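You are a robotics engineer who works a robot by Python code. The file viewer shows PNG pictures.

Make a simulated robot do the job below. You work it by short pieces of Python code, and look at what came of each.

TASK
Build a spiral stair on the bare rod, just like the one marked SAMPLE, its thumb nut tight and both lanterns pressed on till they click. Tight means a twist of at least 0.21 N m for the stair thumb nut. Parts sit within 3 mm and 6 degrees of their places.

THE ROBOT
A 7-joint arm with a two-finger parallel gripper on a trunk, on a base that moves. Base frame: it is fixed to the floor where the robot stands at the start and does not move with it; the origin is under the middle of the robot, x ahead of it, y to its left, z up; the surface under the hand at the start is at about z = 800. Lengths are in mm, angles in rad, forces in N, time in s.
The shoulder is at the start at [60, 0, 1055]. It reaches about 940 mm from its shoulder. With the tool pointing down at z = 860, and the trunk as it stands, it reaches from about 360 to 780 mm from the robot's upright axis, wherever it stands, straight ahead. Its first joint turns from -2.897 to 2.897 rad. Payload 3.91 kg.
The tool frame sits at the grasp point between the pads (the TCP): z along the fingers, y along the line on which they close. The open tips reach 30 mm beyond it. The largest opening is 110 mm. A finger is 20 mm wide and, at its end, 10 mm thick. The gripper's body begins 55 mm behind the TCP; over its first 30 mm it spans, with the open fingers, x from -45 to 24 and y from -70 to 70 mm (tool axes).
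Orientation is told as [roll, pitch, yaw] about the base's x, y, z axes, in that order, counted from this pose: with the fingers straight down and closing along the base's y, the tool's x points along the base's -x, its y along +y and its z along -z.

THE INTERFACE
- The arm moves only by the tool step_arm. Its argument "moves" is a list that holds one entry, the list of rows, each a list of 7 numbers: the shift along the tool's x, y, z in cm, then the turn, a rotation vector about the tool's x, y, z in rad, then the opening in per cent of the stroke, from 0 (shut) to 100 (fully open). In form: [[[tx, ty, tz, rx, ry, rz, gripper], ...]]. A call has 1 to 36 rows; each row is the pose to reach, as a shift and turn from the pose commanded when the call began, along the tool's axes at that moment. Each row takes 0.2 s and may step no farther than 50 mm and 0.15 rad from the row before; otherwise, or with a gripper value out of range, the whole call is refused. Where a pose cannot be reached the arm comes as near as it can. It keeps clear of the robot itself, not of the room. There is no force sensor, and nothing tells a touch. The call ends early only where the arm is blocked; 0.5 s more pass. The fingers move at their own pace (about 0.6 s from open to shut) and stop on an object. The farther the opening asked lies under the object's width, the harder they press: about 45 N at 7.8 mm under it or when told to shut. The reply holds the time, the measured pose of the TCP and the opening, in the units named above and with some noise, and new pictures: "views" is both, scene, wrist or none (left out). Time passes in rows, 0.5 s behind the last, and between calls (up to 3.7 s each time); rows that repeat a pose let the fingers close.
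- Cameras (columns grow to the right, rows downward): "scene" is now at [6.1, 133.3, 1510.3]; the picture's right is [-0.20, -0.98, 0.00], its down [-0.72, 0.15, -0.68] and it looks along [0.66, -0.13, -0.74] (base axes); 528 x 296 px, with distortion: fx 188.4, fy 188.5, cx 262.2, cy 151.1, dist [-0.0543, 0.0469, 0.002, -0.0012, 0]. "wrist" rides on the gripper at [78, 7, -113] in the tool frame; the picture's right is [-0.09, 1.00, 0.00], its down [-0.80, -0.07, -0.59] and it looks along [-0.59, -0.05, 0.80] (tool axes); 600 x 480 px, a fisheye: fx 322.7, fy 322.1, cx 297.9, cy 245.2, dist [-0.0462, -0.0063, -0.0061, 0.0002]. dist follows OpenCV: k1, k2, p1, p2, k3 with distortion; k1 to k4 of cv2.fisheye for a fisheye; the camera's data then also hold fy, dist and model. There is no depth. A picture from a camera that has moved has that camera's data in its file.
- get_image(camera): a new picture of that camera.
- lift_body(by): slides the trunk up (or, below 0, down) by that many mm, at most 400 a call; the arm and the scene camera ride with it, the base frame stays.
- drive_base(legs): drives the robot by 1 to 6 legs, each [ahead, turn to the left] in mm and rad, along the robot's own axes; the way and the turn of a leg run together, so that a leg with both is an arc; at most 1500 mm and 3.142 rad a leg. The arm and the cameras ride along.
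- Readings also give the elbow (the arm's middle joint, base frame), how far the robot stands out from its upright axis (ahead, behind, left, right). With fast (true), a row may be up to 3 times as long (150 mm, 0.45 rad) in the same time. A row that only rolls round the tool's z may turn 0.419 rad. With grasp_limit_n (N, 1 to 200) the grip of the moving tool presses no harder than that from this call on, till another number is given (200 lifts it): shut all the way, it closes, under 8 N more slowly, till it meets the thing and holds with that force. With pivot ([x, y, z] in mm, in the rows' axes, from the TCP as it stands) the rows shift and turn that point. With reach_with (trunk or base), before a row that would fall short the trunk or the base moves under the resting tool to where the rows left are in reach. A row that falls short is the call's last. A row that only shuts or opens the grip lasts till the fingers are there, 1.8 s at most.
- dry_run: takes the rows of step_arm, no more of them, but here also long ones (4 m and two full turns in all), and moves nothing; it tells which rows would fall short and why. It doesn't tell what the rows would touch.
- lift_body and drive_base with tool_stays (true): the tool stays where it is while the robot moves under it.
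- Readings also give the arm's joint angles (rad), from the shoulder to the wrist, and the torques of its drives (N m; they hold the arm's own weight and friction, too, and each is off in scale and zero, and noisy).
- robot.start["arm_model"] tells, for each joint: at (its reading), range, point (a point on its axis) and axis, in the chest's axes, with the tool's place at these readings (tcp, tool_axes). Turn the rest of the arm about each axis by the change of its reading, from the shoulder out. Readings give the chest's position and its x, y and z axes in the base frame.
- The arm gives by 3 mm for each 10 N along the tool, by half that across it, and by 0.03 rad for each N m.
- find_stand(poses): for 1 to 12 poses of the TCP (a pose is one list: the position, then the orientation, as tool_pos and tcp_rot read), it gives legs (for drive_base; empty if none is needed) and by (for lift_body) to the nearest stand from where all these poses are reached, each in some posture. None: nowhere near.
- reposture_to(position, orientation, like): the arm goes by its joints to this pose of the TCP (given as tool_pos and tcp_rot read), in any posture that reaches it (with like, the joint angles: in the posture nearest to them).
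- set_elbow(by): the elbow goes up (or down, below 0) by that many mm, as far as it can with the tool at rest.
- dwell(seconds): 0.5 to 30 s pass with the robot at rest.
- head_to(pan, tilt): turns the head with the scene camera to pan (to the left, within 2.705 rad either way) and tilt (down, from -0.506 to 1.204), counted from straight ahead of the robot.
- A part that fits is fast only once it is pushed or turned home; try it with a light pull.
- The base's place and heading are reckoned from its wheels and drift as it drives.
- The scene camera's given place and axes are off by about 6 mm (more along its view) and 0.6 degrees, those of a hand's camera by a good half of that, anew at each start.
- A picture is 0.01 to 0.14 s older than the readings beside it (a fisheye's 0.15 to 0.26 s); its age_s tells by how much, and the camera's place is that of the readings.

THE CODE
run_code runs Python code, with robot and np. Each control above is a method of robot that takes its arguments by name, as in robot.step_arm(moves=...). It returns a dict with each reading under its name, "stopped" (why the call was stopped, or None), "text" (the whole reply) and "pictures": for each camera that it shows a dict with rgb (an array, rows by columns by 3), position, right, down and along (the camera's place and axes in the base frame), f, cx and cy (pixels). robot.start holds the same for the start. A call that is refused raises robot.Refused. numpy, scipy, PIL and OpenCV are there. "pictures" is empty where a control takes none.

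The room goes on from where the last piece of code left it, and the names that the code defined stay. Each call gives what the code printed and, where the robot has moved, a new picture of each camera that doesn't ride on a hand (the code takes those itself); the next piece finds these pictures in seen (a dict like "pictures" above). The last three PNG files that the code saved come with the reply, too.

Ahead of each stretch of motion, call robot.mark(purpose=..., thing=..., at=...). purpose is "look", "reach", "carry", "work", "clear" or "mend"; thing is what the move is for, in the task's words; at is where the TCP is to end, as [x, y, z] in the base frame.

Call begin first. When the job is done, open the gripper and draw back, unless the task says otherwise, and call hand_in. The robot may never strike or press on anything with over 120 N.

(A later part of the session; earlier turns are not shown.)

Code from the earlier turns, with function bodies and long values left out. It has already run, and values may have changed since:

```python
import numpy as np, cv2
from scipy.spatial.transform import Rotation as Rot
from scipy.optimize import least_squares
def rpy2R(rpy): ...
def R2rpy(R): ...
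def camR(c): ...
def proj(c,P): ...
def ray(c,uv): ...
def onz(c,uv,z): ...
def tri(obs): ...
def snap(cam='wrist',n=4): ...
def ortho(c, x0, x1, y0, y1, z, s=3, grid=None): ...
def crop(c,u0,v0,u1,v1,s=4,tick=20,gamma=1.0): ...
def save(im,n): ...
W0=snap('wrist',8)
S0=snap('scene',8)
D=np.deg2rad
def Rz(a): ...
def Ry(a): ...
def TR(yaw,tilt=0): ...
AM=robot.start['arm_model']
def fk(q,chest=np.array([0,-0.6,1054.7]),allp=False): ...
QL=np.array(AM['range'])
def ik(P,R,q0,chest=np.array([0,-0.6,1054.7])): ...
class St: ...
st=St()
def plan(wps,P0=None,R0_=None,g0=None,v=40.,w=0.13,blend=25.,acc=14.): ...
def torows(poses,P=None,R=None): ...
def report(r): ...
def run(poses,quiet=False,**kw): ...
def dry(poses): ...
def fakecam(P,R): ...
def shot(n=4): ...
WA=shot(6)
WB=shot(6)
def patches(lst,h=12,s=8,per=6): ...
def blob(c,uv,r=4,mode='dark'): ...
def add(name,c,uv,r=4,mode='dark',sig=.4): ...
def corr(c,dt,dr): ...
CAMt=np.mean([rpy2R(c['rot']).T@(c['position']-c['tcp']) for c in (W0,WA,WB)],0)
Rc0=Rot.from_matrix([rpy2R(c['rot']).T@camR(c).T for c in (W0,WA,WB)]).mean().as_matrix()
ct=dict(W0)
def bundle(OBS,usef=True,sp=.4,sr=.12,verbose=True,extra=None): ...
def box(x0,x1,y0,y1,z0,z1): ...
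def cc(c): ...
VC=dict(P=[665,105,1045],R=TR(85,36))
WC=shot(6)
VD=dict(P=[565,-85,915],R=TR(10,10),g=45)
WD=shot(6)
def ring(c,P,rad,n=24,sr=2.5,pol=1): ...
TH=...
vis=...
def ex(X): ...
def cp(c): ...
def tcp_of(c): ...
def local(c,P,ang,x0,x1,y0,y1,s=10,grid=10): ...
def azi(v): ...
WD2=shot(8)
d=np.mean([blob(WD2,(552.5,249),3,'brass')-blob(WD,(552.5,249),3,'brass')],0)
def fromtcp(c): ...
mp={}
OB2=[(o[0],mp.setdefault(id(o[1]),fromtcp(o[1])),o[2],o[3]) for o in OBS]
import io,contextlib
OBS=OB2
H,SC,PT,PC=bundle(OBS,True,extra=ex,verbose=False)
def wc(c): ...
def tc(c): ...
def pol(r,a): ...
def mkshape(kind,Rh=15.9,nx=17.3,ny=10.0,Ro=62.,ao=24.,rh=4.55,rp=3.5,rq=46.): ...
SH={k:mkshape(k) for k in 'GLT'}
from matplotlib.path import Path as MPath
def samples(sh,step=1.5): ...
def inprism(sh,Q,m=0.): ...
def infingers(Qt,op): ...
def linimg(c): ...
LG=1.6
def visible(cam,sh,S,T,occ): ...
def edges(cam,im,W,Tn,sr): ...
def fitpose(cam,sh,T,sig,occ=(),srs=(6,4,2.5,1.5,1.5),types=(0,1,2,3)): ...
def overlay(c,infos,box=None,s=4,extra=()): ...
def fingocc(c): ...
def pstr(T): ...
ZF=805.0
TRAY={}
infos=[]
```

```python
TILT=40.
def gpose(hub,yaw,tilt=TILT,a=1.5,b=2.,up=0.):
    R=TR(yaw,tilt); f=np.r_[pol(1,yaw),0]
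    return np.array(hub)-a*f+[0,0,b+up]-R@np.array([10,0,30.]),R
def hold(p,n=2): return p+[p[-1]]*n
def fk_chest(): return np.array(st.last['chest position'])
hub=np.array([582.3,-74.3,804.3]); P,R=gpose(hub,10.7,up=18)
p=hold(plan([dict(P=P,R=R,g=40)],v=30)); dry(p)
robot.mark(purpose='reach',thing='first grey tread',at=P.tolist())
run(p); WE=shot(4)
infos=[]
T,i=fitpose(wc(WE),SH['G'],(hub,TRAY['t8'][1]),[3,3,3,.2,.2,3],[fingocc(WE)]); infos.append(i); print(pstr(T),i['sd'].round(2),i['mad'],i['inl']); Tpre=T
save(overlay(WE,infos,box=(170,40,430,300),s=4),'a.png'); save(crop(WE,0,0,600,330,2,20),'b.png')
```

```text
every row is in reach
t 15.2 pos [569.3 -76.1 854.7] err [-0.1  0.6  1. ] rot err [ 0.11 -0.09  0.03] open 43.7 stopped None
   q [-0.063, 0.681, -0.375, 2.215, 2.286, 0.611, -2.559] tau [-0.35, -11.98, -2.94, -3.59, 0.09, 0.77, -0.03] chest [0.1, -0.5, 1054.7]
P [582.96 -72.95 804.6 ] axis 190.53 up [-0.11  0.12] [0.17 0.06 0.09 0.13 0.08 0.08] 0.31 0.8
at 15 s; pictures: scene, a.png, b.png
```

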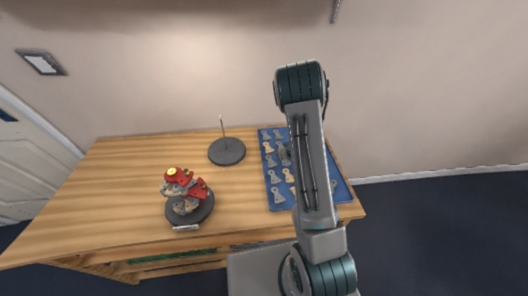

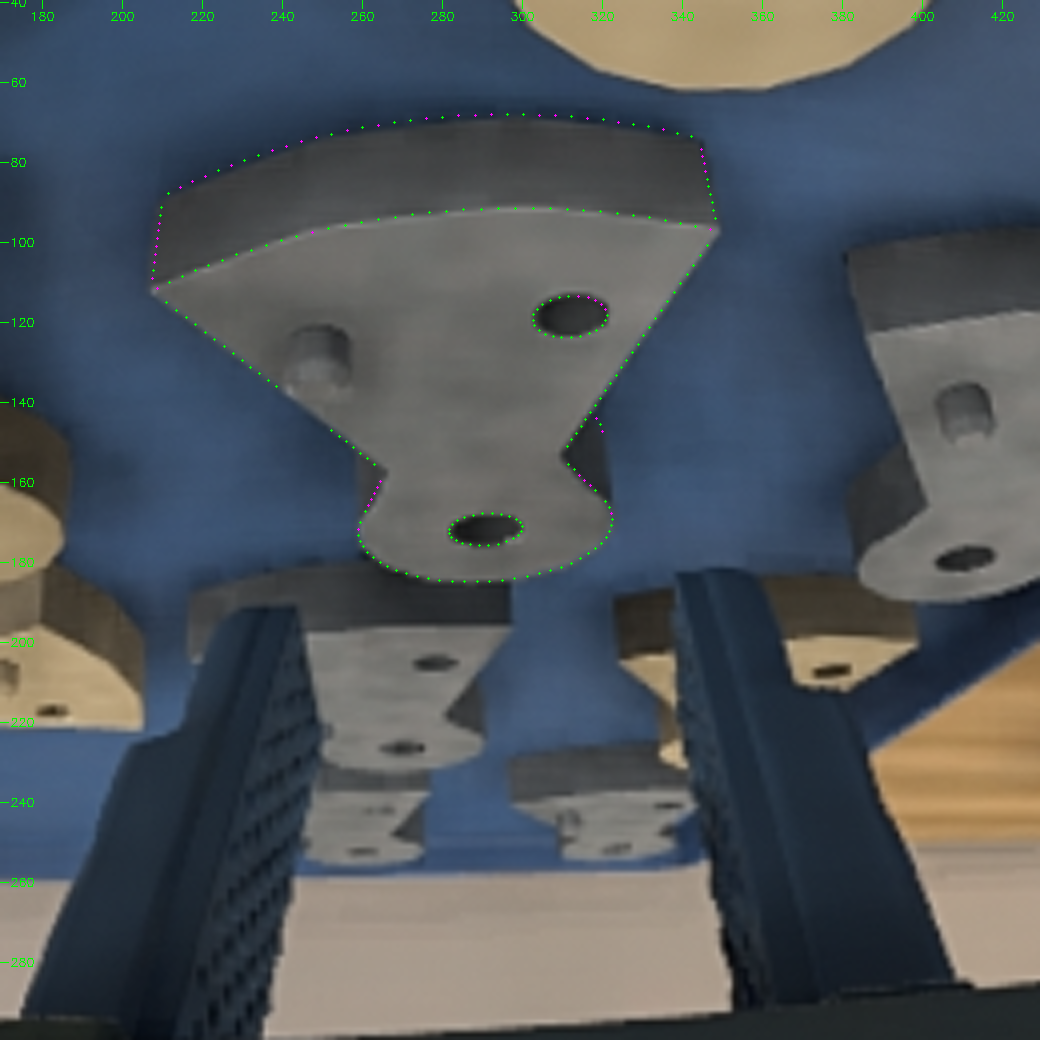

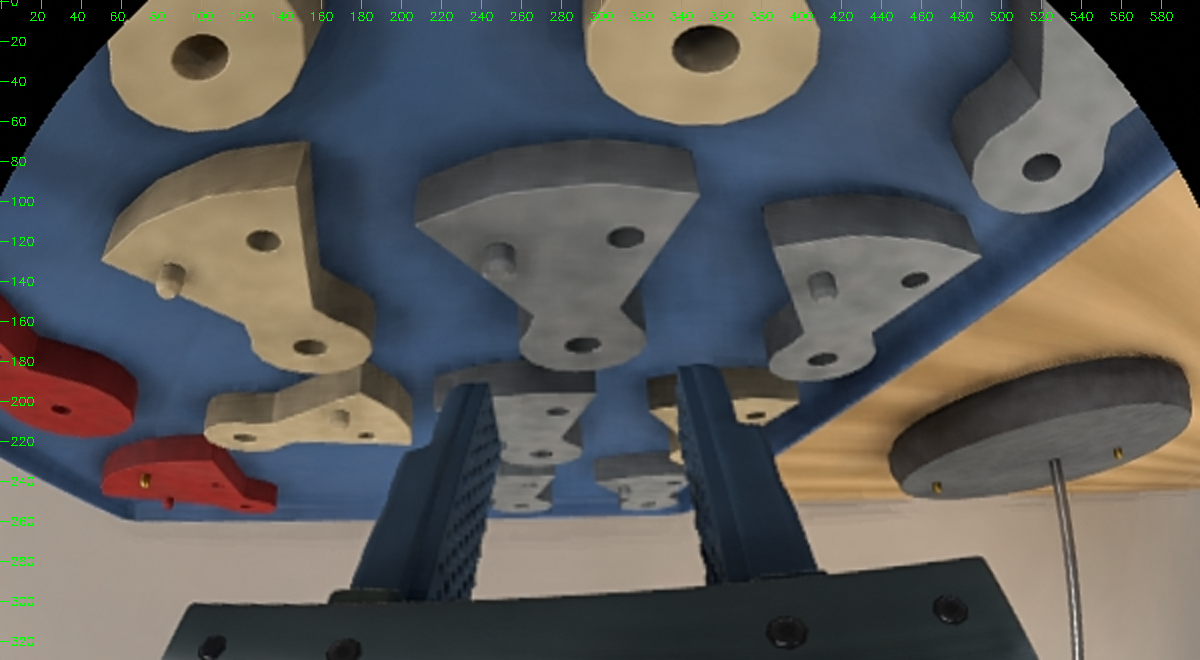

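```python
c=wc(WE)
save(local(c,Tpre[0]+[0,0,12],azi(Tpre[1][:,0]),-22,72,-32,32,14),'a.png')
T5,i=fitpose(c,SH['G'],TRAY['t5'],[3,3,.3,.01,.01,.3],[fingocc(WE)]); print(pstr(T5))
T6,i=fitpose(c,SH['G'],TRAY['t6'],[3,3,.3,.01,.01,.3],[fingocc(WE)]); print(pstr(T6))
save(np.hstack([local(c,T[0]+[0,0,12],azi(T[1][:,0]),-20,16,-20,20,18,5) for T in (T5,T6)]),'b.png')
# finger outline on the plane x=+10 (tool axes)
ctl=tc(WE); Y,Z=np.meshgrid(np.arange(-50,50,.1),np.arange(-35,35,.1)); uv=proj(ctl,np.stack([0*Y+10,Y,Z],-1)).astype(np.float32)
im=cv2.remap(WE['rgb'],uv[...,0],uv[...,1],cv2.INTER_CUBIC); im=(255*(im/255.)**.6).astype(np.uint8)
for y in range(-45,50,5):
    for z in range(-30,35,5): cv2.circle(im,(int((y+50)*10),int((z+35)*10)),1,(0,255,0),-1)
    cv2.putText(im,str(y),(int((y+50)*10)-8,12),0,.4,(0,255,0),1)
for z in range(-30,35,5): cv2.putText(im,str(z),(2,int((z+35)*10)+4),0,.4,(0,255,0),1)
save(im,'c.png')
```

```text
P [488.82 -65.7  804.95] axis 191.75 up [0. 0.]
P [ 483.68 -134.3   805.04] axis 191.22 up [ 0. -0.]
at 15 s; pictures: a.png, b.png, c.png
```

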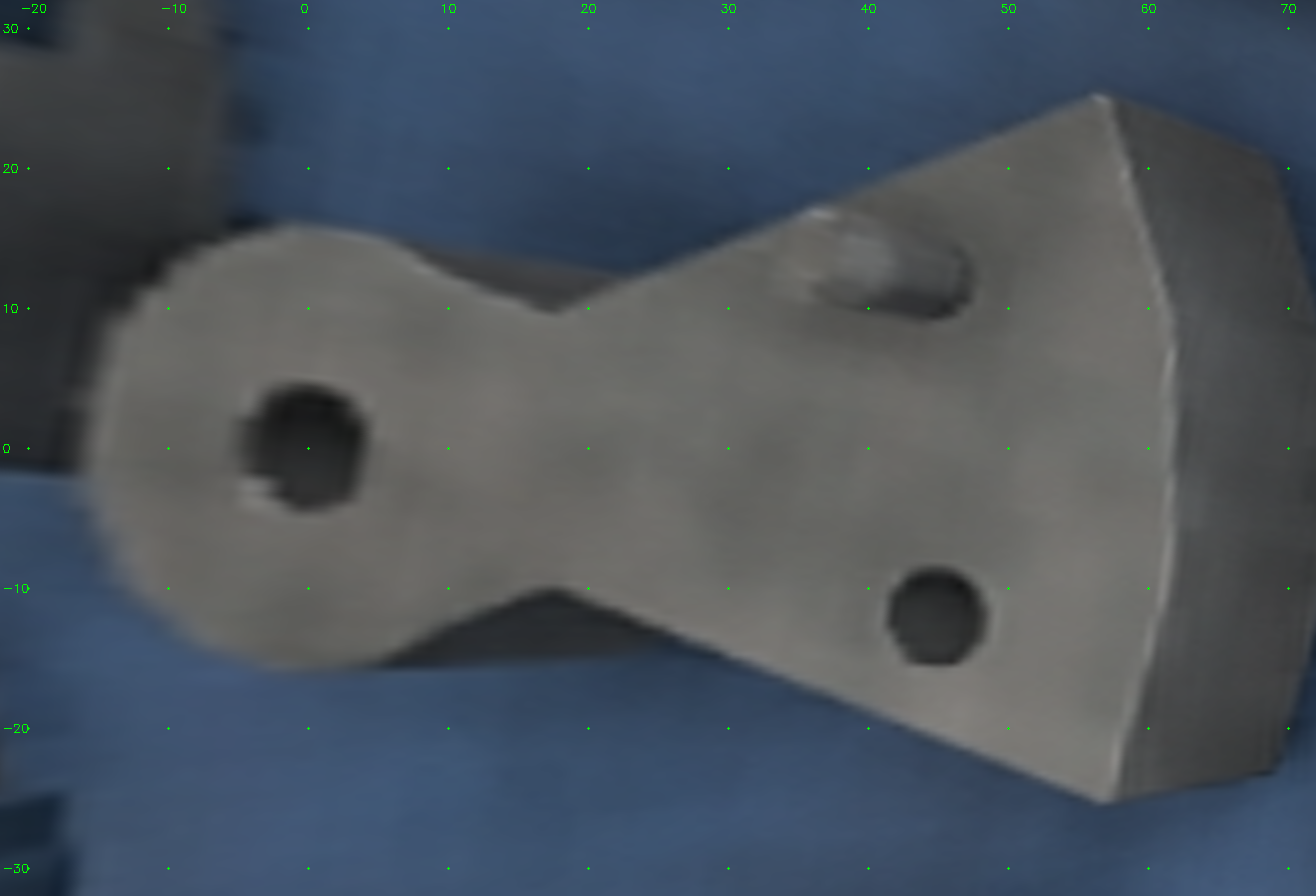

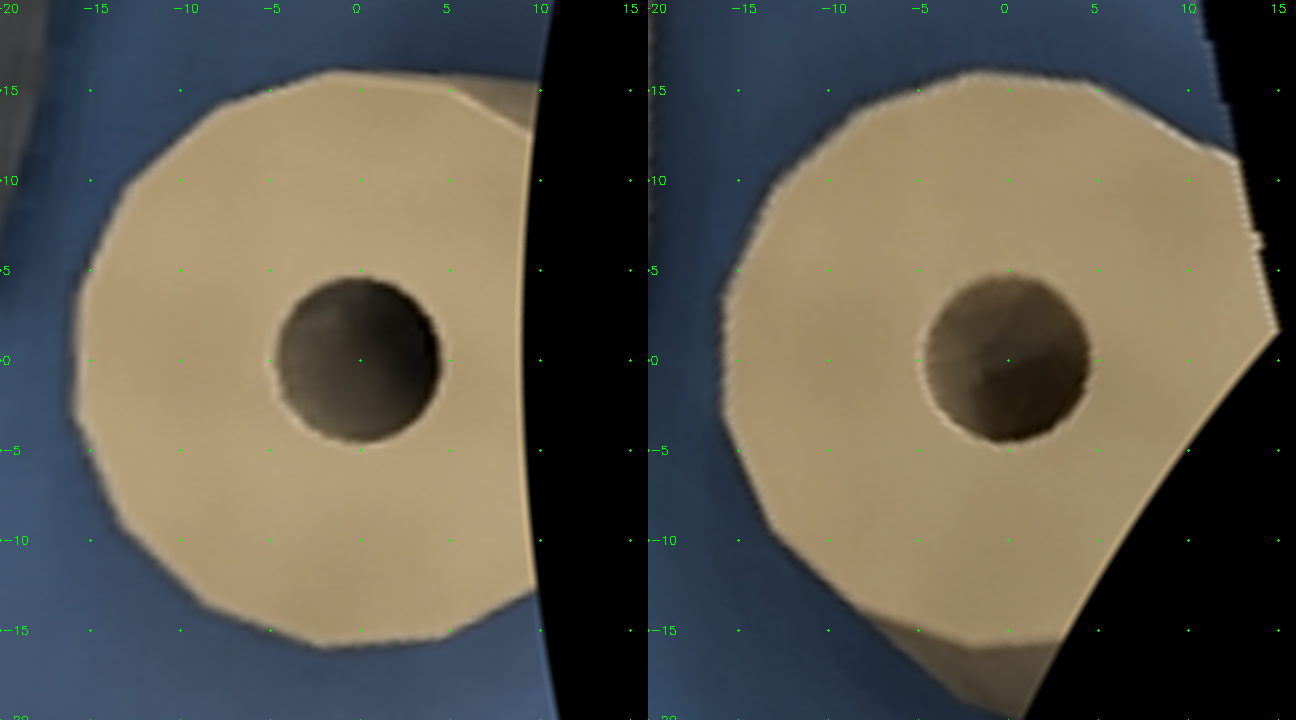

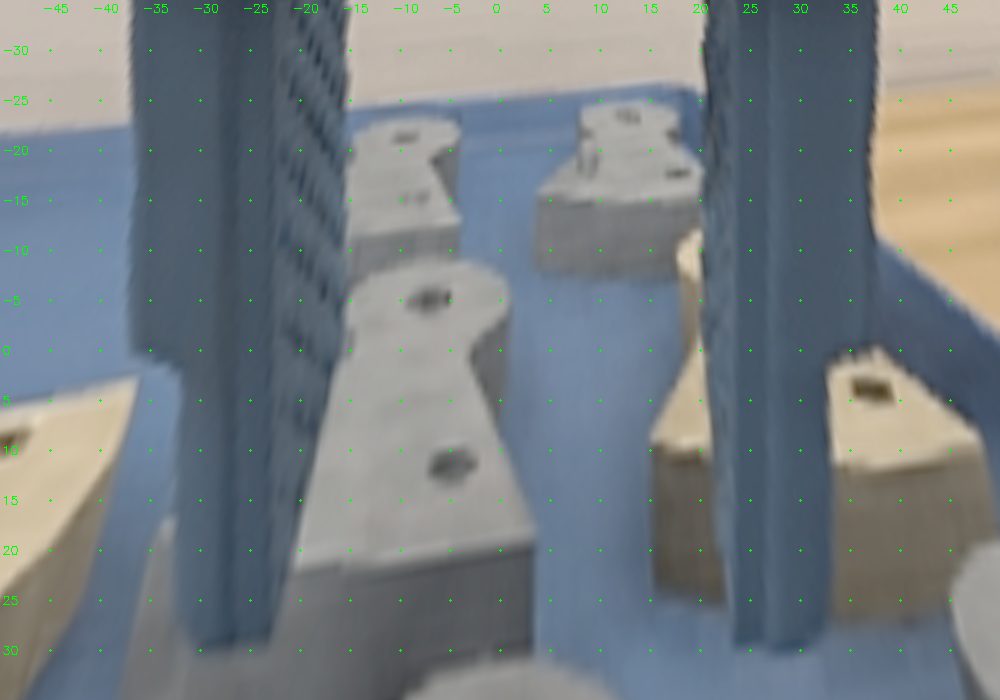

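```python
def mkshape(kind,Ro=62.,ao=24.,nx=17.5,ny=10.0,nseg=12):
    hubv=[pol(16,a) for a in np.arange(48,313,24)]
    P=[pol(Ro,a) for a in np.linspace(-ao,ao,nseg+1)]+[[nx,ny]]+hubv+[[nx,-ny]]
    return dict(kind=kind,poly=np.array(P),holes=[(np.zeros(2),4.6),(pol(46,-15),3.5)],peg=pol(46,15),Rh=16,corners=[0,nseg],ha=15)
for nseg in (3,4,5,6,12):
    sh=mkshape('G',nseg=nseg); out=[]
    for c,t in ((WE,'t8'),(WE,'t9'),(WE,'t7'),(WD2,'t8'),(WD2,'t7')):
        T,i=fitpose(wc(c),sh,TRAY[t],[3,3,3,.1,.1,3],[fingocc(c)],srs=(4,2.5,1.5,1.5)); m=(np.hypot(*i['S'][:,:2].T)>59)&(i['S'][:,9]==0)&(i['wt']>.3)
        out.append((float(np.sqrt(np.mean((((i['uv']-i['e'])*i['nn']).sum(1)[m])**2)).round(2)),i['mad'],i['inl'],T[0].round(1).tolist()))
    print(nseg,out)
# rim profile: strips across the left rim, rectified at the tread tops
ims=[]
for c in (W0,WD2,WE):
    ims.append(local(wc(c),np.array([587.3,-5.8,817]),-4,-40,40,5,55,10,5))
save(np.vstack(ims),'a.png')
for c in (W0,WD2,WE): print(wc(c)['position'])
```

```text
3 [(0.19, 0.19, 0.91, [581.9, -73.1, 805.1]), (0.24, 0.23, 0.89, [577.1, -141.6, 805.0]), (0.18, 0.17, 0.93, [587.0, -4.6, 805.0]), (0.2, 0.17, 0.97, [581.8, -74.1, 804.8]), (0.2, 0.19, 0.96, [586.8, -5.9, 804.7])]
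4 [(0.33, 0.25, 0.91, [582.1, -73.0, 805.0]), (0.41, 0.25, 0.89, [577.4, -141.7, 804.9]), (0.29, 0.19, 0.94, [587.1, -4.5, 804.9]), (0.31, 0.2, 0.96, [582.0, -74.1, 804.4]), (0.35, 0.19, 0.93, [586.9, -5.7, 804.4])]
5 [(0.37, 0.25, 0.89, [582.2, -73.0, 805.0]), (0.37, 0.25, 0.9, [577.5, -141.7, 804.9]), (0.3, 0.21, 0.94, [587.2, -4.5, 804.9]), (0.31, 0.21, 0.97, [582.1, -74.1, 804.3]), (0.33, 0.2, 0.95, [587.1, -5.7, 804.2])]
6 [(0.27, 0.26, 0.9, [582.3, -73.0, 804.9]), (0.27, 0.25, 0.89, [577.5, -141.7, 804.8]), (0.31, 0.21, 0.95, [587.2, -4.5, 804.9]), (0.22, 0.21, 0.98, [582.2, -74.0, 804.1]), (0.27, 0.19, 0.96, [587.2, -5.6, 804.0])]
12 [(0.38, 0.29, 0.85, [582.7, -73.0, 804.7]), (0.41, 0.28, 0.83, [577.9, -141.8, 804.6]), (0.33, 0.24, 0.95, [587.4, -4.3, 804.8]), (0.31, 0.22, 0.96, [582.4, -74.0, 803.8]), (0.31, 0.21, 0.94, [587.3, -5.5, 803.8])]
[ 313.89116142 -117.2194131  1253.49544703]
[ 469.20415136  -90.72274224 1010.10887509]
[438.67640074 -90.29856754 888.96237049]
at 15 s; pictures: a.png
```

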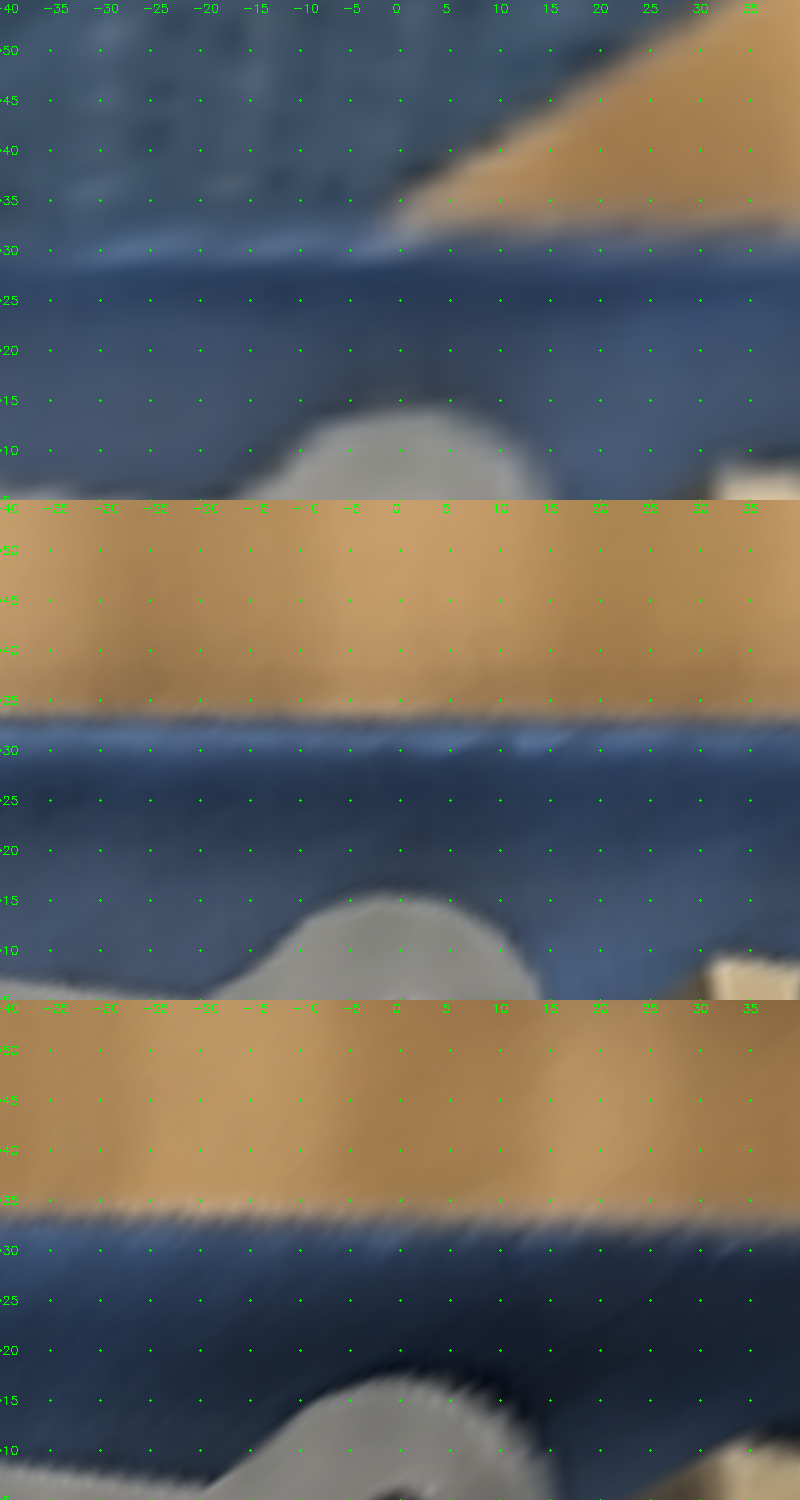

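```python
SH['G']=mkshape('G',nseg=3); ZF=805.
def meas(): return np.array(st.last['tool_pos']),rpy2R(st.last['tcp_rot'])
def terr(): return meas()[0]-st.P
def inhand(c,sh,T0,sig=(2,1,2,2,4,4),srs=(6,4,2.5,1.5,1.5),occ=()):
    cam=tc(c); R=rpy2R(c['rot'])
    o=[lambda W:infingers(W,c['open']+1.5)]+[(lambda W,f=f:f(W@R.T+c['tcp'])) for f in occ]
    return fitpose(cam,sh,T0,sig,o,srs)
def toworld(G,P=None,R=None):
    if P is None: P,R=meas()
    return P+R@G[0],R@G[1]
def totool(T,P=None,R=None):
    if P is None: P,R=meas()
    return R.T@(T[0]-P),R.T@T[1]
T,i=fitpose(wc(WE),SH['G'],Tpre,[3,3,.5,.1,.1,3],[fingocc(WE)]); print(pstr(T))
yaw=azi(T[1][:,0])+180+6
P,R=gpose(T[0],yaw,a=.5,b=2.); e=terr()
robot.mark(purpose='reach',thing='first grey tread',at=P.tolist())
p=plan([dict(P=P-e,R=R)],v=12); p=hold(p,1)
r=run(p+[(p[-1][0],p[-1][1],0.)],grasp_limit_n=20)
G0=totool(T); W1=shot(3)
G,i=inhand(W1,SH['G'],G0); print('tool',G[0].round(2),G0[0].round(2),'world',pstr(toworld(G)),i['x'].round(2),i['sd'].round(2),i['mad'],i['inl'])
save(overlay(W1,[i],box=(170,70,430,300),s=4),'a.png')
```

```text
P [582.04 -73.09 805.07] axis 190.50 up [-0.13  0.12]
t 17.3 pos [570.1 -77.3 835.8] err [-0.4 -0.1  0.3] rot err [-0.01 -0.12  0.03] open 30.5 stopped None
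   q [-0.028, 0.74, -0.368, 2.182, 2.203, 0.675, -2.587] tau [-0.09, -11.88, -2.76, -3.5, 0.11, 0.72, -0.03] chest [-0.0, -0.5, 1054.7]
tool [10.85  0.05 30.44] [10.12  0.66 31.65] world P [580.94 -74.06 805.53] axis 190.81 up [-0.2   0.34] [1.26 0.75 0.46 0.23 0.03 0.31] [0.13 0.1  0.06 0.12 0.06 0.12] 0.22 0.92
at 17 s; pictures: scene, a.png
```

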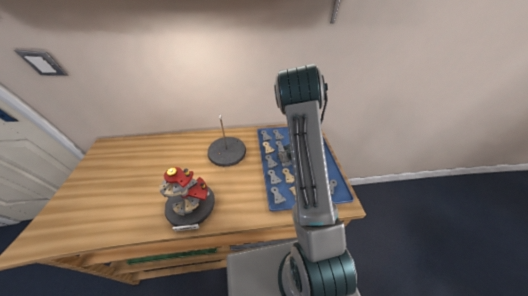

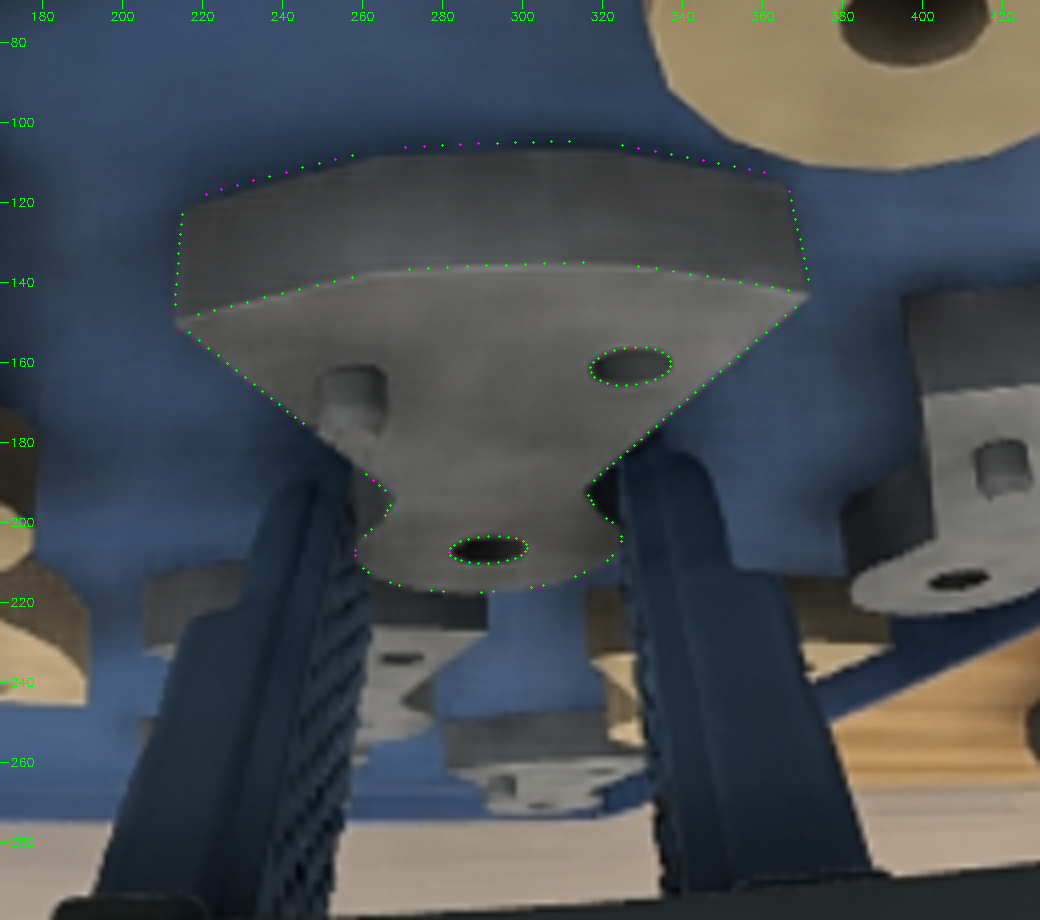

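```python
def jac(q,chest):
    R=np.eye(3); t=np.zeros(3); ps=[]; ax=[]
    for i in range(7):
        p=np.array(AM['point'][i]); a=np.array(AM['axis'][i]); a=a/np.linalg.norm(a)
        ps.append(R@p+t+chest); ax.append(R@a); Ri=Rot.from_rotvec(a*(q[i]-AM['at'][i])).as_matrix(); t=t+R@(p-Ri@p); R=R@Ri
    P=R@np.array(AM['tcp'])+t+chest; RR=R@np.array(AM['tool_axes']).T
    return P,RR,np.array([np.r_[np.cross(a,P-p),300*a] for a,p in zip(ax,ps)]).T
def track(poses,q,chest=None,sub=4):
    chest=fk_chest() if chest is None else chest; q=np.array(q,float); out=[]; Pp,Rp=fk(q,chest)
    for P,R,_ in poses:
        for f in (np.arange(sub)+1)/sub:
            Pt=Pp+f*(P-Pp); Rt=Rp@Rot.from_rotvec(f*Rot.from_matrix(Rp.T@R).as_rotvec()).as_matrix()
            for it in range(3):
                p,r,J=jac(q,chest); e=np.r_[Pt-p,300*Rot.from_matrix(Rt@r.T).as_rotvec()]; w=np.ones(7)
                for _ in range(2):
                    dq=w*((J*w).T@np.linalg.solve((J*w)@(J*w).T+25*np.eye(6),e)); bad=(q+dq<QL[:,0])|(q+dq>QL[:,1])
                    if not bad.any(): break
                    w[bad]=0
                q=np.clip(q+dq,QL[:,0],QL[:,1])
        Pp,Rp=P,R; out.append(np.r_[q,np.linalg.norm(e)])
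    return np.array(out)
np.set_printoptions(suppress=True,linewidth=200)
# check against what the arm really did
P,R=gpose(hub,10.7,up=18)
print(track(plan([dict(P=P,R=R)],P0=np.array(VD['P'],float),R0_=VD['R']),[-0.363,0.656,-0.723,1.913,0.81,0.698,-1.019])[-1].round(2),'real -0.063 0.681 -0.375 2.215 2.286 0.611 -2.559')
print(track(plan([dict(P=[620,0,1010],R=TR(50,25),g=75,b=70),VD],P0=np.array(VC['P'],float),R0_=VC['R']),[-0.152,0.679,-0.286,1.368,0.869,1.258,-1.902])[-1].round(2),'real -0.361 0.658 -0.723 1.913 0.81 0.696 -1.019')
ROD=np.array([677.2,193.5]); ZT=1036.8; ZB=821.5
def place(G,xy,z,axis):
    Rw=Rz(D(axis)); R=Rw@G[1].T; return np.r_[xy,z]-R@G[0],R
def wp(G,xy,z,axis,**k):
    P,R=place(G,xy,z,axis); return dict(P=P,R=R,**k)
for ax0 in (137,191):
    w=[dict(P=st.P+[0,0,50],b=40),wp(G,ROD+[-40,-70],ZT+25,ax0,b=50),wp(G,ROD,ZT+8,ax0,b=5)]
    p=plan(w); t=track(p,st.last['joint angles']); print(ax0); print(t[::2].round(2))
    w2=[wp(G,ROD,z,ax0+(137-ax0)*f,b=5) for z,f in zip(np.linspace(ZT-14,ZB+20,8),np.linspace(0,1,8))]
    t2=track(plan(w2,P0=p[-1][0],R0_=p[-1][1]),t[-1,:7]); print(t2.round(2))
```

```text
[-0.06  0.68 -0.37  2.21  2.28  0.61 -2.56  0.  ] real -0.063 0.681 -0.375 2.215 2.286 0.611 -2.559
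[-0.37  0.66 -0.73  1.91  0.81  0.7  -1.02  0.  ] real -0.361 0.658 -0.723 1.913 0.81 0.696 -1.019
137
[[-0.03  0.72 -0.37  2.18  2.18  0.66 -2.57  0.  ]
 [-0.04  0.58 -0.35  2.2   2.1   0.55 -2.44  0.  ]
 [-0.28  0.44 -0.37  2.2   2.39  0.25 -2.36  0.  ]
 [-0.68  0.41 -0.62  2.09  2.66 -0.06 -2.26  0.  ]
 [-0.94  0.46 -0.77  1.88  2.75 -0.43 -2.04  0.  ]
 [-0.99  0.57 -0.77  1.62  2.84 -0.72 -1.92  0.  ]
 [-0.94  0.67 -0.69  1.45  2.86 -0.81 -1.89  0.  ]]
[[-0.93  0.69 -0.68  1.44  2.86 -0.81 -1.87  0.  ]
 [-0.94  0.71 -0.68  1.46  2.86 -0.76 -1.85  0.  ]
 [-0.94  0.76 -0.67  1.5   2.86 -0.7  -1.81  0.  ]
 [-0.94  0.82 -0.67  1.53  2.86 -0.63 -1.77  0.  ]
 [-0.93  0.88 -0.66  1.54  2.86 -0.56 -1.72  0.  ]
 [-0.93  0.94 -0.65  1.55  2.86 -0.51 -1.68  0.  ]
 [-0.93  0.98 -0.65  1.55  2.86 -0.48 -1.66  0.  ]
 [-0.93  0.99 -0.65  1.55  2.86 -0.47 -1.65  0.  ]]
191
[[-0.03  0.72 -0.37  2.18  2.18  0.66 -2.57  0.  ]
 [-0.03  0.59 -0.35  2.2   2.05  0.57 -2.44  0.  ]
 [-0.09  0.44 -0.27  2.17  1.9   0.39 -2.2   0.  ]
 [-0.15  0.34 -0.19  2.11  1.5   0.25 -1.7   0.01]
 [-0.46  0.3  -0.41  1.99  0.97  0.29 -1.04  0.  ]
 [-0.69  0.36 -0.58  1.85  0.74  0.37 -0.69  0.  ]
 [-0.75  0.46 -0.6   1.74  0.73  0.39 -0.59  0.  ]]
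[[-0.75  0.48 -0.58  1.73  0.74  0.37 -0.59  0.  ]
 [-0.73  0.5  -0.55  1.75  0.78  0.33 -0.62  0.  ]
 [-0.81  0.55 -0.63  1.77  0.78  0.28 -0.48  0.  ]
 [-0.92  0.64 -0.74  1.77  0.79  0.25 -0.32  0.  ]
 [-1.01  0.75 -0.86  1.76  0.82  0.26 -0.16  0.  ]
 [-1.09  0.87 -0.96  1.74  0.85  0.3   0.01  0.  ]
 [-1.14  1.01 -1.05  1.7   0.87  0.37  0.19  0.  ]
 [-1.18  1.14 -1.13  1.65  0.88  0.46  0.37  0.  ]
 [-1.19  1.25 -1.18  1.6   0.88  0.54  0.53  0.  ]
 [-1.19  1.31 -1.21  1.56  0.88  0.6   0.63  0.  ]
 [-1.19  1.32 -1.22  1.55  0.87  0.61  0.66  0.  ]]
at 17 s; pictures: none, as the robot has not moved
```

```python
print('wall',onz(wc(WC),np.array([[100,35],[180,150],[248,245]]),800).round())
for c in (WD2,WE,W1):
    print('cam-tcp',(tcp_of(c)[0]-c['tcp']).round(2),np.rad2deg(Rot.from_matrix(tcp_of(c)[1]@rpy2R(c['rot']).T).as_rotvec()).round(2))
    for t in ('t7','t9'):
        T,i=fitpose(wc(c),SH['G'],TRAY[t],[3,3,3,.1,.1,3],[fingocc(c)],srs=(5,3,2,1.5,1.5)); print('  ',t,pstr(T),i['mad'],i['inl'])
def seg(a,b,n=12): return a+np.linspace(0,1,n)[:,None]*(b-a)
def dcyl(Q,xy,r,z0,z1):
    dr=np.hypot(Q[:,0]-xy[0],Q[:,1]-xy[1])-r; dz=np.maximum(z0-Q[:,2],Q[:,2]-z1)
    return np.where((dr<0)&(dz<0),np.maximum(dr,dz),np.hypot(np.maximum(dr,0),np.maximum(dz,0)))
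def boxpts(x0,x1,y0,y1,z0,z1,s=6):
    g=[np.linspace(a,b,max(2,int((b-a)/s)+1)) for a,b in ((x0,x1),(y0,y1),(z0,z1))]; Q=np.stack(np.meshgrid(*g,indexing='ij'),-1)
    m=np.ones(Q.shape[:3],bool); m[1:-1,1:-1,1:-1]=False; return Q[m]
HB=np.vstack([boxpts(-24,24,-70,70,-115,-55),boxpts(-45,-24,-25,25,-110,-55),boxpts(62,105,-15,29,-140,-100)])
WALL=840.
OBST={'sample':[((406,364),70,800,1056),((406,364),97,800,932)],'rod':[((677,193.5),4,800,1037)],'post':[((465,-216),10,800,866),((468,-255),7,800,842),((495,-249),7,800,842)]}
def clear(qs,chest=None):
    chest=fk_chest() if chest is None else chest; out={}
    for k,q in enumerate(qs):
        P,R,J=fk(q[:7],chest,True)
        parts=[('arm',seg(J[1],J[3]),70),('arm',seg(J[3],J[5],20),65),('wrist',seg(J[5],P-R[:,2]*135,5),50),('hand',HB@R.T+P,0)]
        for n,Q,r in parts:
            ds={o:min(dcyl(Q,*c).min() for c in cs)-r for o,cs in OBST.items()}; ds['wall']=WALL-Q[:,0].max()-r; ds['table']=Q[:,2].min()-r-822
            for o,d in ds.items():
                if d<out.get((n,o),(1e9,))[0]: out[(n,o)]=(round(float(d)),k)
    return {f'{a}-{b}':v for (a,b),v in out.items() if v[0]<60}
def posture(P,R,q3,q5=None,chest=None):
    chest=fk_chest() if chest is None else chest; best=[]
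    for s5,s6 in ((0,.6),(0,-.6),(1.3,.7),(-1.3,.7),(1.3,-.7),(-1.3,-.7)):
        W=P-205*R[:,2]; az=np.arctan2(W[1],W[0]-60); ya=np.arctan2(-R[0,1],R[1,1])
        x0=np.array([-az,.7,1.8,s5,s6,np.clip((az-ya-s5*.8+np.pi)%(2*np.pi)-np.pi,-2.9,2.9)])
        def f(x):
            p,r=fk(np.insert(x,2,q3),chest); return np.r_[p-P,300*Rot.from_matrix(r@R.T).as_rotvec()]
        Ql=np.delete(QL,2,0); s=least_squares(f,x0,bounds=(Ql[:,0],Ql[:,1]),max_nfev=60); q=np.insert(s.x,2,q3)
        if s.cost<.05 and not any(np.abs(q-b).max()<.05 for b in best): best.append(q)
    return sorted(best,key=lambda q:abs(q[4]-(q5 or 0)))
for ax in (137,167,197,227,257):
    P,R=place(G,ROD,ZT+6,ax)
    for q3 in (0,.3,-.3):
        qs=posture(P,R,q3)
        if not qs: print(ax,q3,'none'); continue
        t=track(plan([wp(G,ROD,ZB,ax)],P0=P,R0_=R),qs[0]); print(ax,q3,qs[0].round(2),t[-1].round(2),clear(t))
```

```text
wall [[856.  90. 800.]
 [872. 340. 800.]
 [917. 842. 800.]]
cam-tcp [-0.65  0.9  -1.06] [ 0.12  0.1  -0.07]
   t7 P [586.77  -5.89 804.66] axis 190.80 up [-0.04  0.02] 0.18 0.96
   t9 P [ 576.77 -142.42  805.2 ] axis 190.69 up [-0.08 -0.  ] 0.17 0.98
cam-tcp [ 1.1  -1.07 -0.58] [ 0.05 -0.06 -0.05]
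   t7 P [586.98  -4.6  805.  ] axis 190.63 up [-0.02  0.02] 0.18 0.93
   t9 P [ 577.12 -141.56  805.04] axis 190.76 up [-0.14  0.03] 0.24 0.89
cam-tcp [-0.41  0.44 -1.4 ] [-0.02  0.08 -0.03]
   t7 P [586.11  -6.26 805.41] axis 190.64 up [-0.03  0.04] 0.16 0.91
   t9 P [ 576.35 -142.96  805.48] axis 190.62 up [-0.2   0.04] 0.22 0.84
137 0 [-0.51  0.59  0.    1.43 -0.8   0.96  1.58] [-0.6   0.92 -0.14  1.54 -1.    0.64  2.    0.  ] {'arm-sample': (14, 8), 'wrist-sample': (58, 5), 'wrist-rod': (44, 8), 'hand-sample': (41, 8), 'hand-rod': (8, 4), 'hand-table': (39, 8)}
137 0.3 [-0.31  0.61  0.3   1.43 -0.97  1.06  1.67] [-0.41  0.92  0.15  1.54 -1.24  0.79  2.11  0.  ] {'arm-sample': (27, 8), 'wrist-sample': (58, 5), 'wrist-rod': (44, 8), 'hand-sample': (41, 8), 'hand-rod': (8, 4), 'hand-table': (39, 8)}
137 -0.3 [-0.7   0.61 -0.3   1.43 -0.6   0.89  1.46] [-0.77  0.96 -0.4   1.54 -0.69  0.52  1.81  0.  ] {'arm-sample': (-1, 8), 'wrist-sample': (58, 5), 'wrist-rod': (44, 8), 'hand-sample': (41, 8), 'hand-rod': (8, 4), 'hand-table': (39, 8)}
167 0 [-0.42  0.46  0.    1.66 -0.73  0.52  1.1 ] [-0.86  0.93 -0.61  1.77 -0.96 -0.04  1.71  0.  ] {'arm-sample': (27, 8), 'wrist-rod': (44, 8), 'hand-sample': (55, 6), 'hand-rod': (8, 8), 'hand-table': (39, 8)}
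167 0.3 [-0.19  0.47  0.3   1.66 -0.94  0.6   1.24] [-0.47  0.82 -0.07  1.77 -1.76  0.3   2.24  0.  ] {'arm-sample': (56, 8), 'wrist-rod': (44, 8), 'hand-sample': (55, 6), 'hand-rod': (8, 8), 'hand-table': (39, 8)}
167 -0.3 [-0.64  0.47 -0.3   1.66 -0.47  0.46  0.91] [-0.84  0.92 -0.58  1.77 -0.48 -0.03  1.2   0.  ] {'arm-sample': (29, 8), 'wrist-rod': (44, 8), 'hand-sample': (55, 6), 'hand-rod': (8, 8), 'hand-table': (39, 8)}
197 0 [-0.28  0.42  0.    1.72  0.26  0.32 -0.34] [-0.09  0.81  0.24  1.83  0.25 -0.18 -0.46  0.  ] {'wrist-rod': (44, 8), 'hand-rod': (8, 4), 'hand-table': (39, 8)}
197 0.3 [-0.05  0.43  0.3   1.72 -0.14  0.31 -0.  ] [-0.2   0.8   0.1   1.83 -0.17 -0.17  0.03  0.  ] {'wrist-rod': (44, 8), 'hand-rod': (8, 4), 'hand-table': (39, 8)}
197 -0.3 [-0.51  0.43 -0.3   1.72  0.61  0.36 -0.62] [ 0.03  0.84  0.41  1.83  0.64 -0.22 -0.93  0.  ] {'wrist-rod': (44, 8), 'hand-rod': (8, 4), 'hand-table': (39, 8)}
227 0 [-0.15  0.5   0.    1.59  0.8   0.68 -1.31] [ 0.1   0.88  0.34  1.7   1.16  0.27 -1.94  0.  ] {'wrist-rod': (44, 8), 'hand-rod': (8, 4), 'hand-table': (39, 8)}
227 0.3 [ 0.07  0.51  0.3   1.59  0.58  0.61 -1.17] [ 0.24  0.94  0.55  1.7   0.68  0.16 -1.56  0.  ] {'wrist-rod': (44, 8), 'hand-rod': (8, 4), 'hand-table': (39, 8)}
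227 -0.3 [-0.36  0.51 -0.3   1.59  0.98  0.77 -1.42] [-0.18  0.85 -0.04  1.7   1.49  0.5  -2.09  0.  ] {'wrist-rod': (44, 8), 'hand-rod': (8, 4), 'hand-table': (39, 8)}
257 0 [-0.09  0.67  0.    1.3   0.76  1.14 -1.67] [-0.03  0.97  0.08  1.41  0.9   0.83 -2.02  0.  ] {'wrist-rod': (44, 5), 'hand-rod': (8, 4), 'hand-table': (39, 8)}
257 0.3 [ 0.09  0.68  0.3   1.3   0.56  1.07 -1.57] [ 0.13  1.    0.35  1.41  0.62  0.72 -1.86  0.  ] {'wrist-rod': (44, 5), 'hand-rod': (8, 4), 'hand-table': (39, 8)}
257 -0.3 [-0.27  0.68 -0.3   1.3   0.95  1.23 -1.76] [-0.21  0.98 -0.19  1.41  1.13  0.96 -2.12  0.  ] {'wrist-rod': (44, 5), 'hand-rod': (8, 4), 'hand-table': (39, 8)}
at 17 s; pictures: none, as the robot has not moved
```

```python
WALL=850.
def fuse(c):
    if 'fz' not in c:
        Pc,Rc=tcp_of(c); Rr=rpy2R(c['rot']); w=[.38,.38,.24] if c.get('free',True) else [.5,.5,0]
        c['fz']=(w[0]*c['tcp']+w[1]*Pc+w[2]*c['cmd'][0],Rot.from_matrix([Rr,Rc,c['cmd'][1]]).mean([.45,.45,.1]).as_matrix())
    return c['fz']
ALLW=[W0,WA,WB,WC,WD2,WE,W1]
CAMt=np.mean([rpy2R(c['rot']).T@(c['position']-c['tcp']) for c in ALLW],0); print(CAMt)
Rc0=Rot.from_matrix([rpy2R(c['rot']).T@camR(c).T for c in ALLW]).mean().as_matrix()
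ctold=corr(ct,H[:3],H[3:])
ct=dict(W0); ct['position']=CAMt; ct['right'],ct['down'],ct['along']=Rc0.T
def fromtcp(c):
    if c['model']!='fisheye': return c
    d=dict(c); P,R=fuse(c); d['position']=P+R@CAMt; d['right'],d['down'],d['along']=(R@Rc0).T; return d
# raw observations (with the original pictures)
RAW=[(o[0],[c for c in ALLW+[S0] if c['rgb'] is o[1]['rgb']][0],o[2],o[3]) for o in OBS]
for c,ts in ((WE,('t7','t8','t9')),(W1,('t7','t9'))):
    for t in ts:
        cam=corr(fromtcp(c),H[:3],H[3:]); T,i=fitpose(cam,SH['G'],TRAY[t],[3,3,3,.3,.3,3],[fingocc(c)],srs=(5,3,2,1.5,1.5))
        RAW.append((t+'h',c,proj(cam,T[0]+T[1]@[0,0,12]),.25)); RAW.append((t+'p',c,proj(cam,T[0]+T[1]@np.r_[pol(46,-15),12]),.25))
RAW+=[('peg1',WE,np.array([558.5,226.2]),.7),('peg2',WE,np.array([468.3,243.6]),.7),('rodb',WE,np.array([526.7,230.2]),.7)]
save(patches([(o[1],o[2]) for o in RAW[-3:]],h=12,s=12,per=3),'a.png')
def rebundle(show=('tip','rodb','peg1','peg2','t7h','t8h','t9h')):
    global H,SC,PT,PC
    mp={}; O=[(o[0],mp.setdefault(id(o[1]),fromtcp(o[1])),o[2],o[3]) for o in RAW]
    f=io.StringIO()
    with contextlib.redirect_stdout(f): H,SC,PT,PC=bundle(O,True,extra=ex,sp=.35,sr=.08)
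    print('\n'.join(l for l in f.getvalue().splitlines() if l[:4] in ('cost','hand') or l[0] in '[ ' or l.split()[0] in show))
def ex(X):
    tn=[n for n in X if n[0]=='t' and n!='tip']; z=np.mean([X[n][2] for n in tn])
    return [(X['tip'][0]-X['rodb'][0])/.2,(X['tip'][1]-X['rodb'][1])/.2,(X['peg1'][2]-X['peg2'][2])/.5,(np.linalg.norm((X['peg1']-X['rodb'])[:2])-46)/.3]+[(X[n][2]-z)/.1 for n in tn]+[(np.linalg.norm(X[n]-X[n[:-1]+'p'])-46)/.1 for n in tn if n[-1]=='h' and n[:-1]+'p' in X]
rebundle(); print(ctold['position'],corr(ct,H[:3],H[3:])['position'])
```

```text
[  79.19755748    7.53733401 -112.88541076]
cost 31.934961117417608 n 134
hand [ 2.8  -0.35  2.19] [-0.08 -0.23  0.05] sd [0.33 0.5  0.51] [0.08 0.1  0.06] fo [ 1.43 -0.38]
[[-0.01  0.01 -0.02 -0.   -0.01 -0.01]
 [ 0.37 -0.23 -0.02  0.04  0.14 -0.02]
 [ 0.02  0.41 -0.48 -0.   -0.03 -0.  ]
 [-0.3   0.06 -0.17 -0.   -0.15 -0.  ]
 [ 0.24  0.01  0.3  -0.06  0.07  0.06]
 [-0.21  0.06  0.25 -0.02 -0.02 -0.02]
 [-0.28 -0.09 -0.35  0.02 -0.04 -0.04]
 [ 0.1   0.03  0.68 -0.01  0.01  0.01]]
peg1 [653.6 233.2 823.8] [0.7 0.7 0.8]
peg2 [722.  133.6 824.1] [0.7 0.7 0.8]
rodb [677.  193.5 822.1] [0.6 0.7 0.9]
t7h [586.2  -6.1 817.3] [0.5 0.4 0.6]
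t8h [581.4 -74.2 817.3] [0.5 0.3 0.6]
t9h [ 576.5 -142.5  817.3] [0.5 0.3 0.6]
tip [ 676.9  193.5 1037.1] [0.6 0.7 0.6]
[  78.11908011   10.42364328 -110.57482091] [  77.93836383   10.23446075 -110.91933518]
at 17 s; pictures: a.png
```

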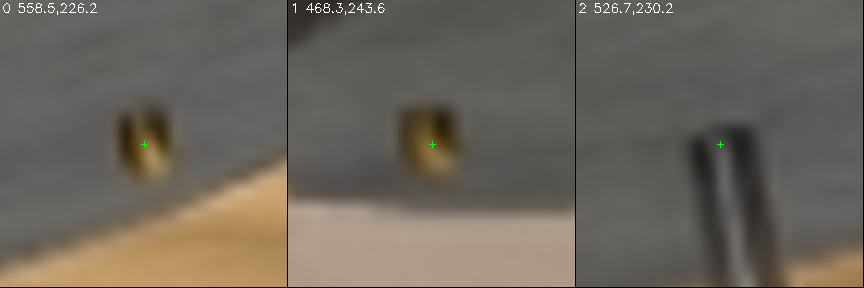

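```python
def wc(c): return corr(fromtcp(c),H[:3],H[3:])
def fingocc(c):
    P,R=fuse(c); return lambda W: infingers((W-P)@R,c['open']+1.5)
def shot(n=3):
    c=snap('wrist',n); c['tcp']=np.array(st.last['tool_pos']); c['rot']=np.array(st.last['tcp_rot']); c['cmd']=(st.P.copy(),st.R.copy()); c['open']=st.last['opening']; c['q']=st.last['joint angles']; c['t']=st.last['t']; ALLW.append(c); return c
def inhand(c,sh,T0,sig=(2,1,2,2,4,4),srs=(6,4,2.5,1.5,1.5),occ=()):
    cam=tc(c); P,R=fuse(c)
    o=[lambda W:infingers(W,c['open']+1.5)]+[(lambda W,f=f:f(W@R.T+P)) for f in occ]
    return fitpose(cam,sh,T0,sig,o,srs)
ROD=np.array([677.0,193.5]); ZT=1037.1; ZB=821.
A1=azi(PT['peg1']-PT['rodb'])+15; print(A1,azi(PT['peg1']-PT['peg2']),azi(PT['peg2']-PT['rodb']))
def jpath(q0,q1,n=30): return np.array(q0)+np.linspace(0,1,n)[:,None]*(np.array(q1)-np.array(q0))
def heldclear(qs,G,sh):
    V=np.vstack([np.c_[sh['poly'],np.full(len(sh['poly']),z)] for z in (0,12)])@G[1].T+G[0]
    V=np.vstack([V,boxpts(-10,10,-33,33,-55,30)]); out=[]
    for q in qs:
        P,R=fk(q[:7],fk_chest()); W=V@R.T+P; out.append([*(P+R@G[0]),np.rad2deg(np.arccos((R@G[1])[2,2])),dcyl(W,*OBST['rod'][0]).min(),W[:,2].min()])
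    return np.array(out)
lift=plan([dict(P=st.P+[0,0,70])],v=30); tl=track(lift,st.last['joint angles'])
P,R=place(G,ROD+pol(40,A1+6),ZT-22,A1)
for q3 in (.3,.45,.6):
    for q in posture(P,R,q3,2)[:1]:
        jp=jpath(tl[-1,:7],q); t=track(plan([wp(G,ROD+pol(30,A1+6),ZT+8,A1),wp(G,ROD,ZT+8,A1,b=3),wp(G,ROD,ZB,A1)],P0=P,R0_=R),q)
        print(q.round(2),t[-1].round(2),clear(jp),clear(t))
print(heldclear(jp,G,SH['G'])[::2].round())
```

```text
135.5004811789429 124.48571949519916 -53.06597906988517
[-0.37  0.61  0.3   1.51  2.14 -1.07 -1.33] [-0.4   0.93  0.16  1.53  1.91 -0.81 -1.03  0.  ] {'wrist-rod': (48, 21), 'hand-sample': (41, 29), 'hand-rod': (-1, 20)} {'arm-sample': (26, 10), 'wrist-sample': (59, 10), 'wrist-rod': (44, 6), 'hand-sample': (41, 8), 'hand-rod': (8, 6), 'hand-table': (38, 10)}
[-0.28  0.63  0.45  1.51  2.05 -1.13 -1.29] [-0.31  0.95  0.3   1.53  1.81 -0.89 -1.    0.  ] {'wrist-rod': (45, 20), 'hand-sample': (41, 29), 'hand-rod': (-2, 20)} {'arm-sample': (32, 10), 'wrist-sample': (59, 10), 'wrist-rod': (44, 6), 'hand-sample': (41, 8), 'hand-rod': (8, 6), 'hand-table': (38, 10)}
[-0.18  0.67  0.6   1.51  1.97 -1.19 -1.26] [-0.22  0.98  0.45  1.53  1.71 -0.98 -0.98  0.  ] {'wrist-rod': (42, 20), 'hand-sample': (41, 29), 'hand-rod': (0, 19)} {'arm-sample': (37, 10), 'wrist-sample': (59, 10), 'wrist-rod': (44, 6), 'hand-sample': (41, 8), 'hand-rod': (8, 6), 'hand-table': (38, 10)}
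code30:18: RuntimeWarning: invalid value encountered in arccos
  P,R=fk(q[:7],fk_chest()); W=V@R.T+P; out.append([*(P+R@G[0]),np.rad2deg(np.arccos((R@G[1])[2,2])),dcyl(W,*OBST['rod'][0]).min(),W[:,2].min()])
[[ 581.  -74.  875.    0.  244.  875.]
 [ 596.  -58.  871.    3.  224.  870.]
 [ 611.  -42.  869.    5.  203.  868.]
 [ 624.  -24.  870.    6.  182.  868.]
 [ 637.   -4.  873.    7.  161.  871.]
 [ 648.   16.  878.    8.  140.  875.]
 [ 658.   38.  885.    8.  118.  883.]
 [ 665.   60.  894.    8.   94.  892.]
 [ 671.   82.  906.    8.   69.  904.]
 [ 674.  105.  919.    7.   45.  917.]
 [ 674.  127.  934.    6.   22.  932.]
 [ 672.  149.  950.    5.    2.  948.]
 [ 668.  171.  967.    4.   -2.  966.]
 [ 661.  191.  986.    2.   -3.  985.]
 [ 651.  210. 1005.    1.   10. 1005.]]
at 17 s; pictures: none, as the robot has not moved
```

```python
SC0=np.array([406.3,364.])
ob=[(SC0,97,800,822),(SC0,32,800,1037)]
for k in range(1,17):
    ax=117+30*(k-1)+(30 if k>6 else 0); z=821+12*(k-1)
    if k==6: ob+=[(SC0+pol(55,a),38,z,z+12) for a in (262,282,302)]+[(SC0+pol(75,277),8,z,z+50)]
    else: ob.append((SC0+pol(40,ax),30,z,z+12+(40 if k==16 else 0)))
OBST['sample']=ob
P1,R1=place(G,ROD+pol(40,A1+6),ZT-22,A1)
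down=plan([wp(G,ROD+pol(30,A1+6),ZT+8,A1),wp(G,ROD,ZT+8,A1,b=3),wp(G,ROD,ZB,A1)],P0=P1,R0_=R1)
for ax,z,xy in ((191,960,(590,100)),(165,960,(590,100)),(140,900,(590,60)),(140,880,(600,0)),(170,1020,(570,120)),(205,1000,(570,170))):
    p=plan([dict(P=st.P+[0,0,55],b=40),wp(G,xy,z,ax,b=80),wp(G,ROD+pol(65,170),ZT-25,(A1+ax)/2 if ax>200 else A1+5,b=40),dict(P=P1,R=R1)])
    t=track(p,st.last['joint angles']); t2=track(down,t[-1,:7])
    print(ax,z,len(p),t[-1].round(2),t2[-1].round(2),np.abs(np.diff(t,axis=0)).max().round(2),clear(t),clear(t2))
```

```text
191 960 17 [-0.93  0.65 -0.53  1.51  2.69 -0.83 -1.65  0.  ] [-0.87  1.01 -0.55  1.53  2.7  -0.5  -1.49  0.  ] 0.21 {'hand-sample': (58, 13), 'hand-table': (30, 0)} {'arm-sample': (14, 10), 'wrist-rod': (44, 6), 'hand-sample': (55, 10), 'hand-rod': (8, 6), 'hand-table': (38, 10)}
165 960 14 [-1.04  0.7  -0.72  1.51  2.86 -0.8  -1.77  0.  ] [-0.92  1.04 -0.64  1.53  2.86 -0.48 -1.61  0.  ] 0.24 {'hand-sample': (58, 10), 'hand-table': (29, 0)} {'arm-sample': (7, 10), 'wrist-rod': (44, 6), 'hand-sample': (55, 10), 'hand-rod': (8, 6), 'hand-table': (38, 10)}
140 900 17 [-1.04  0.7  -0.72  1.51  2.86 -0.79 -1.77  0.  ] [-0.92  1.04 -0.64  1.53  2.86 -0.48 -1.61  0.  ] 0.23 {'hand-sample': (58, 13), 'hand-rod': (57, 11), 'hand-table': (29, 0)} {'arm-sample': (7, 10), 'wrist-rod': (44, 6), 'hand-sample': (55, 10), 'hand-rod': (8, 6), 'hand-table': (38, 10)}
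140 880 19 [-1.04  0.7  -0.72  1.51  2.86 -0.79 -1.77  0.  ] [-0.92  1.04 -0.64  1.53  2.86 -0.48 -1.61  0.  ] 0.2 {'hand-rod': (51, 13), 'hand-table': (29, 0)} {'arm-sample': (7, 10), 'wrist-rod': (44, 6), 'hand-sample': (55, 10), 'hand-rod': (8, 6), 'hand-table': (38, 10)}
170 1020 16 [-1.04  0.7  -0.71  1.51  2.85 -0.8  -1.77  0.  ] [-0.92  1.04 -0.64  1.53  2.86 -0.48 -1.61  0.  ] 0.23 {'hand-sample': (58, 12), 'hand-table': (29, 0)} {'arm-sample': (7, 10), 'wrist-rod': (44, 6), 'hand-sample': (55, 10), 'hand-rod': (8, 6), 'hand-table': (38, 10)}
205 1000 21 [-1.32  1.15 -1.48  1.51  0.74  0.92  0.67  0.  ] [-1.19  1.39 -1.23  1.53  0.92  0.63  0.68  0.  ] 0.33 {'hand-table': (29, 0)} {'arm-sample': (-60, 10), 'wrist-rod': (44, 6), 'hand-sample': (55, 10), 'hand-rod': (8, 6), 'hand-table': (38, 10)}
at 17 s; pictures: none, as the robot has not moved
```

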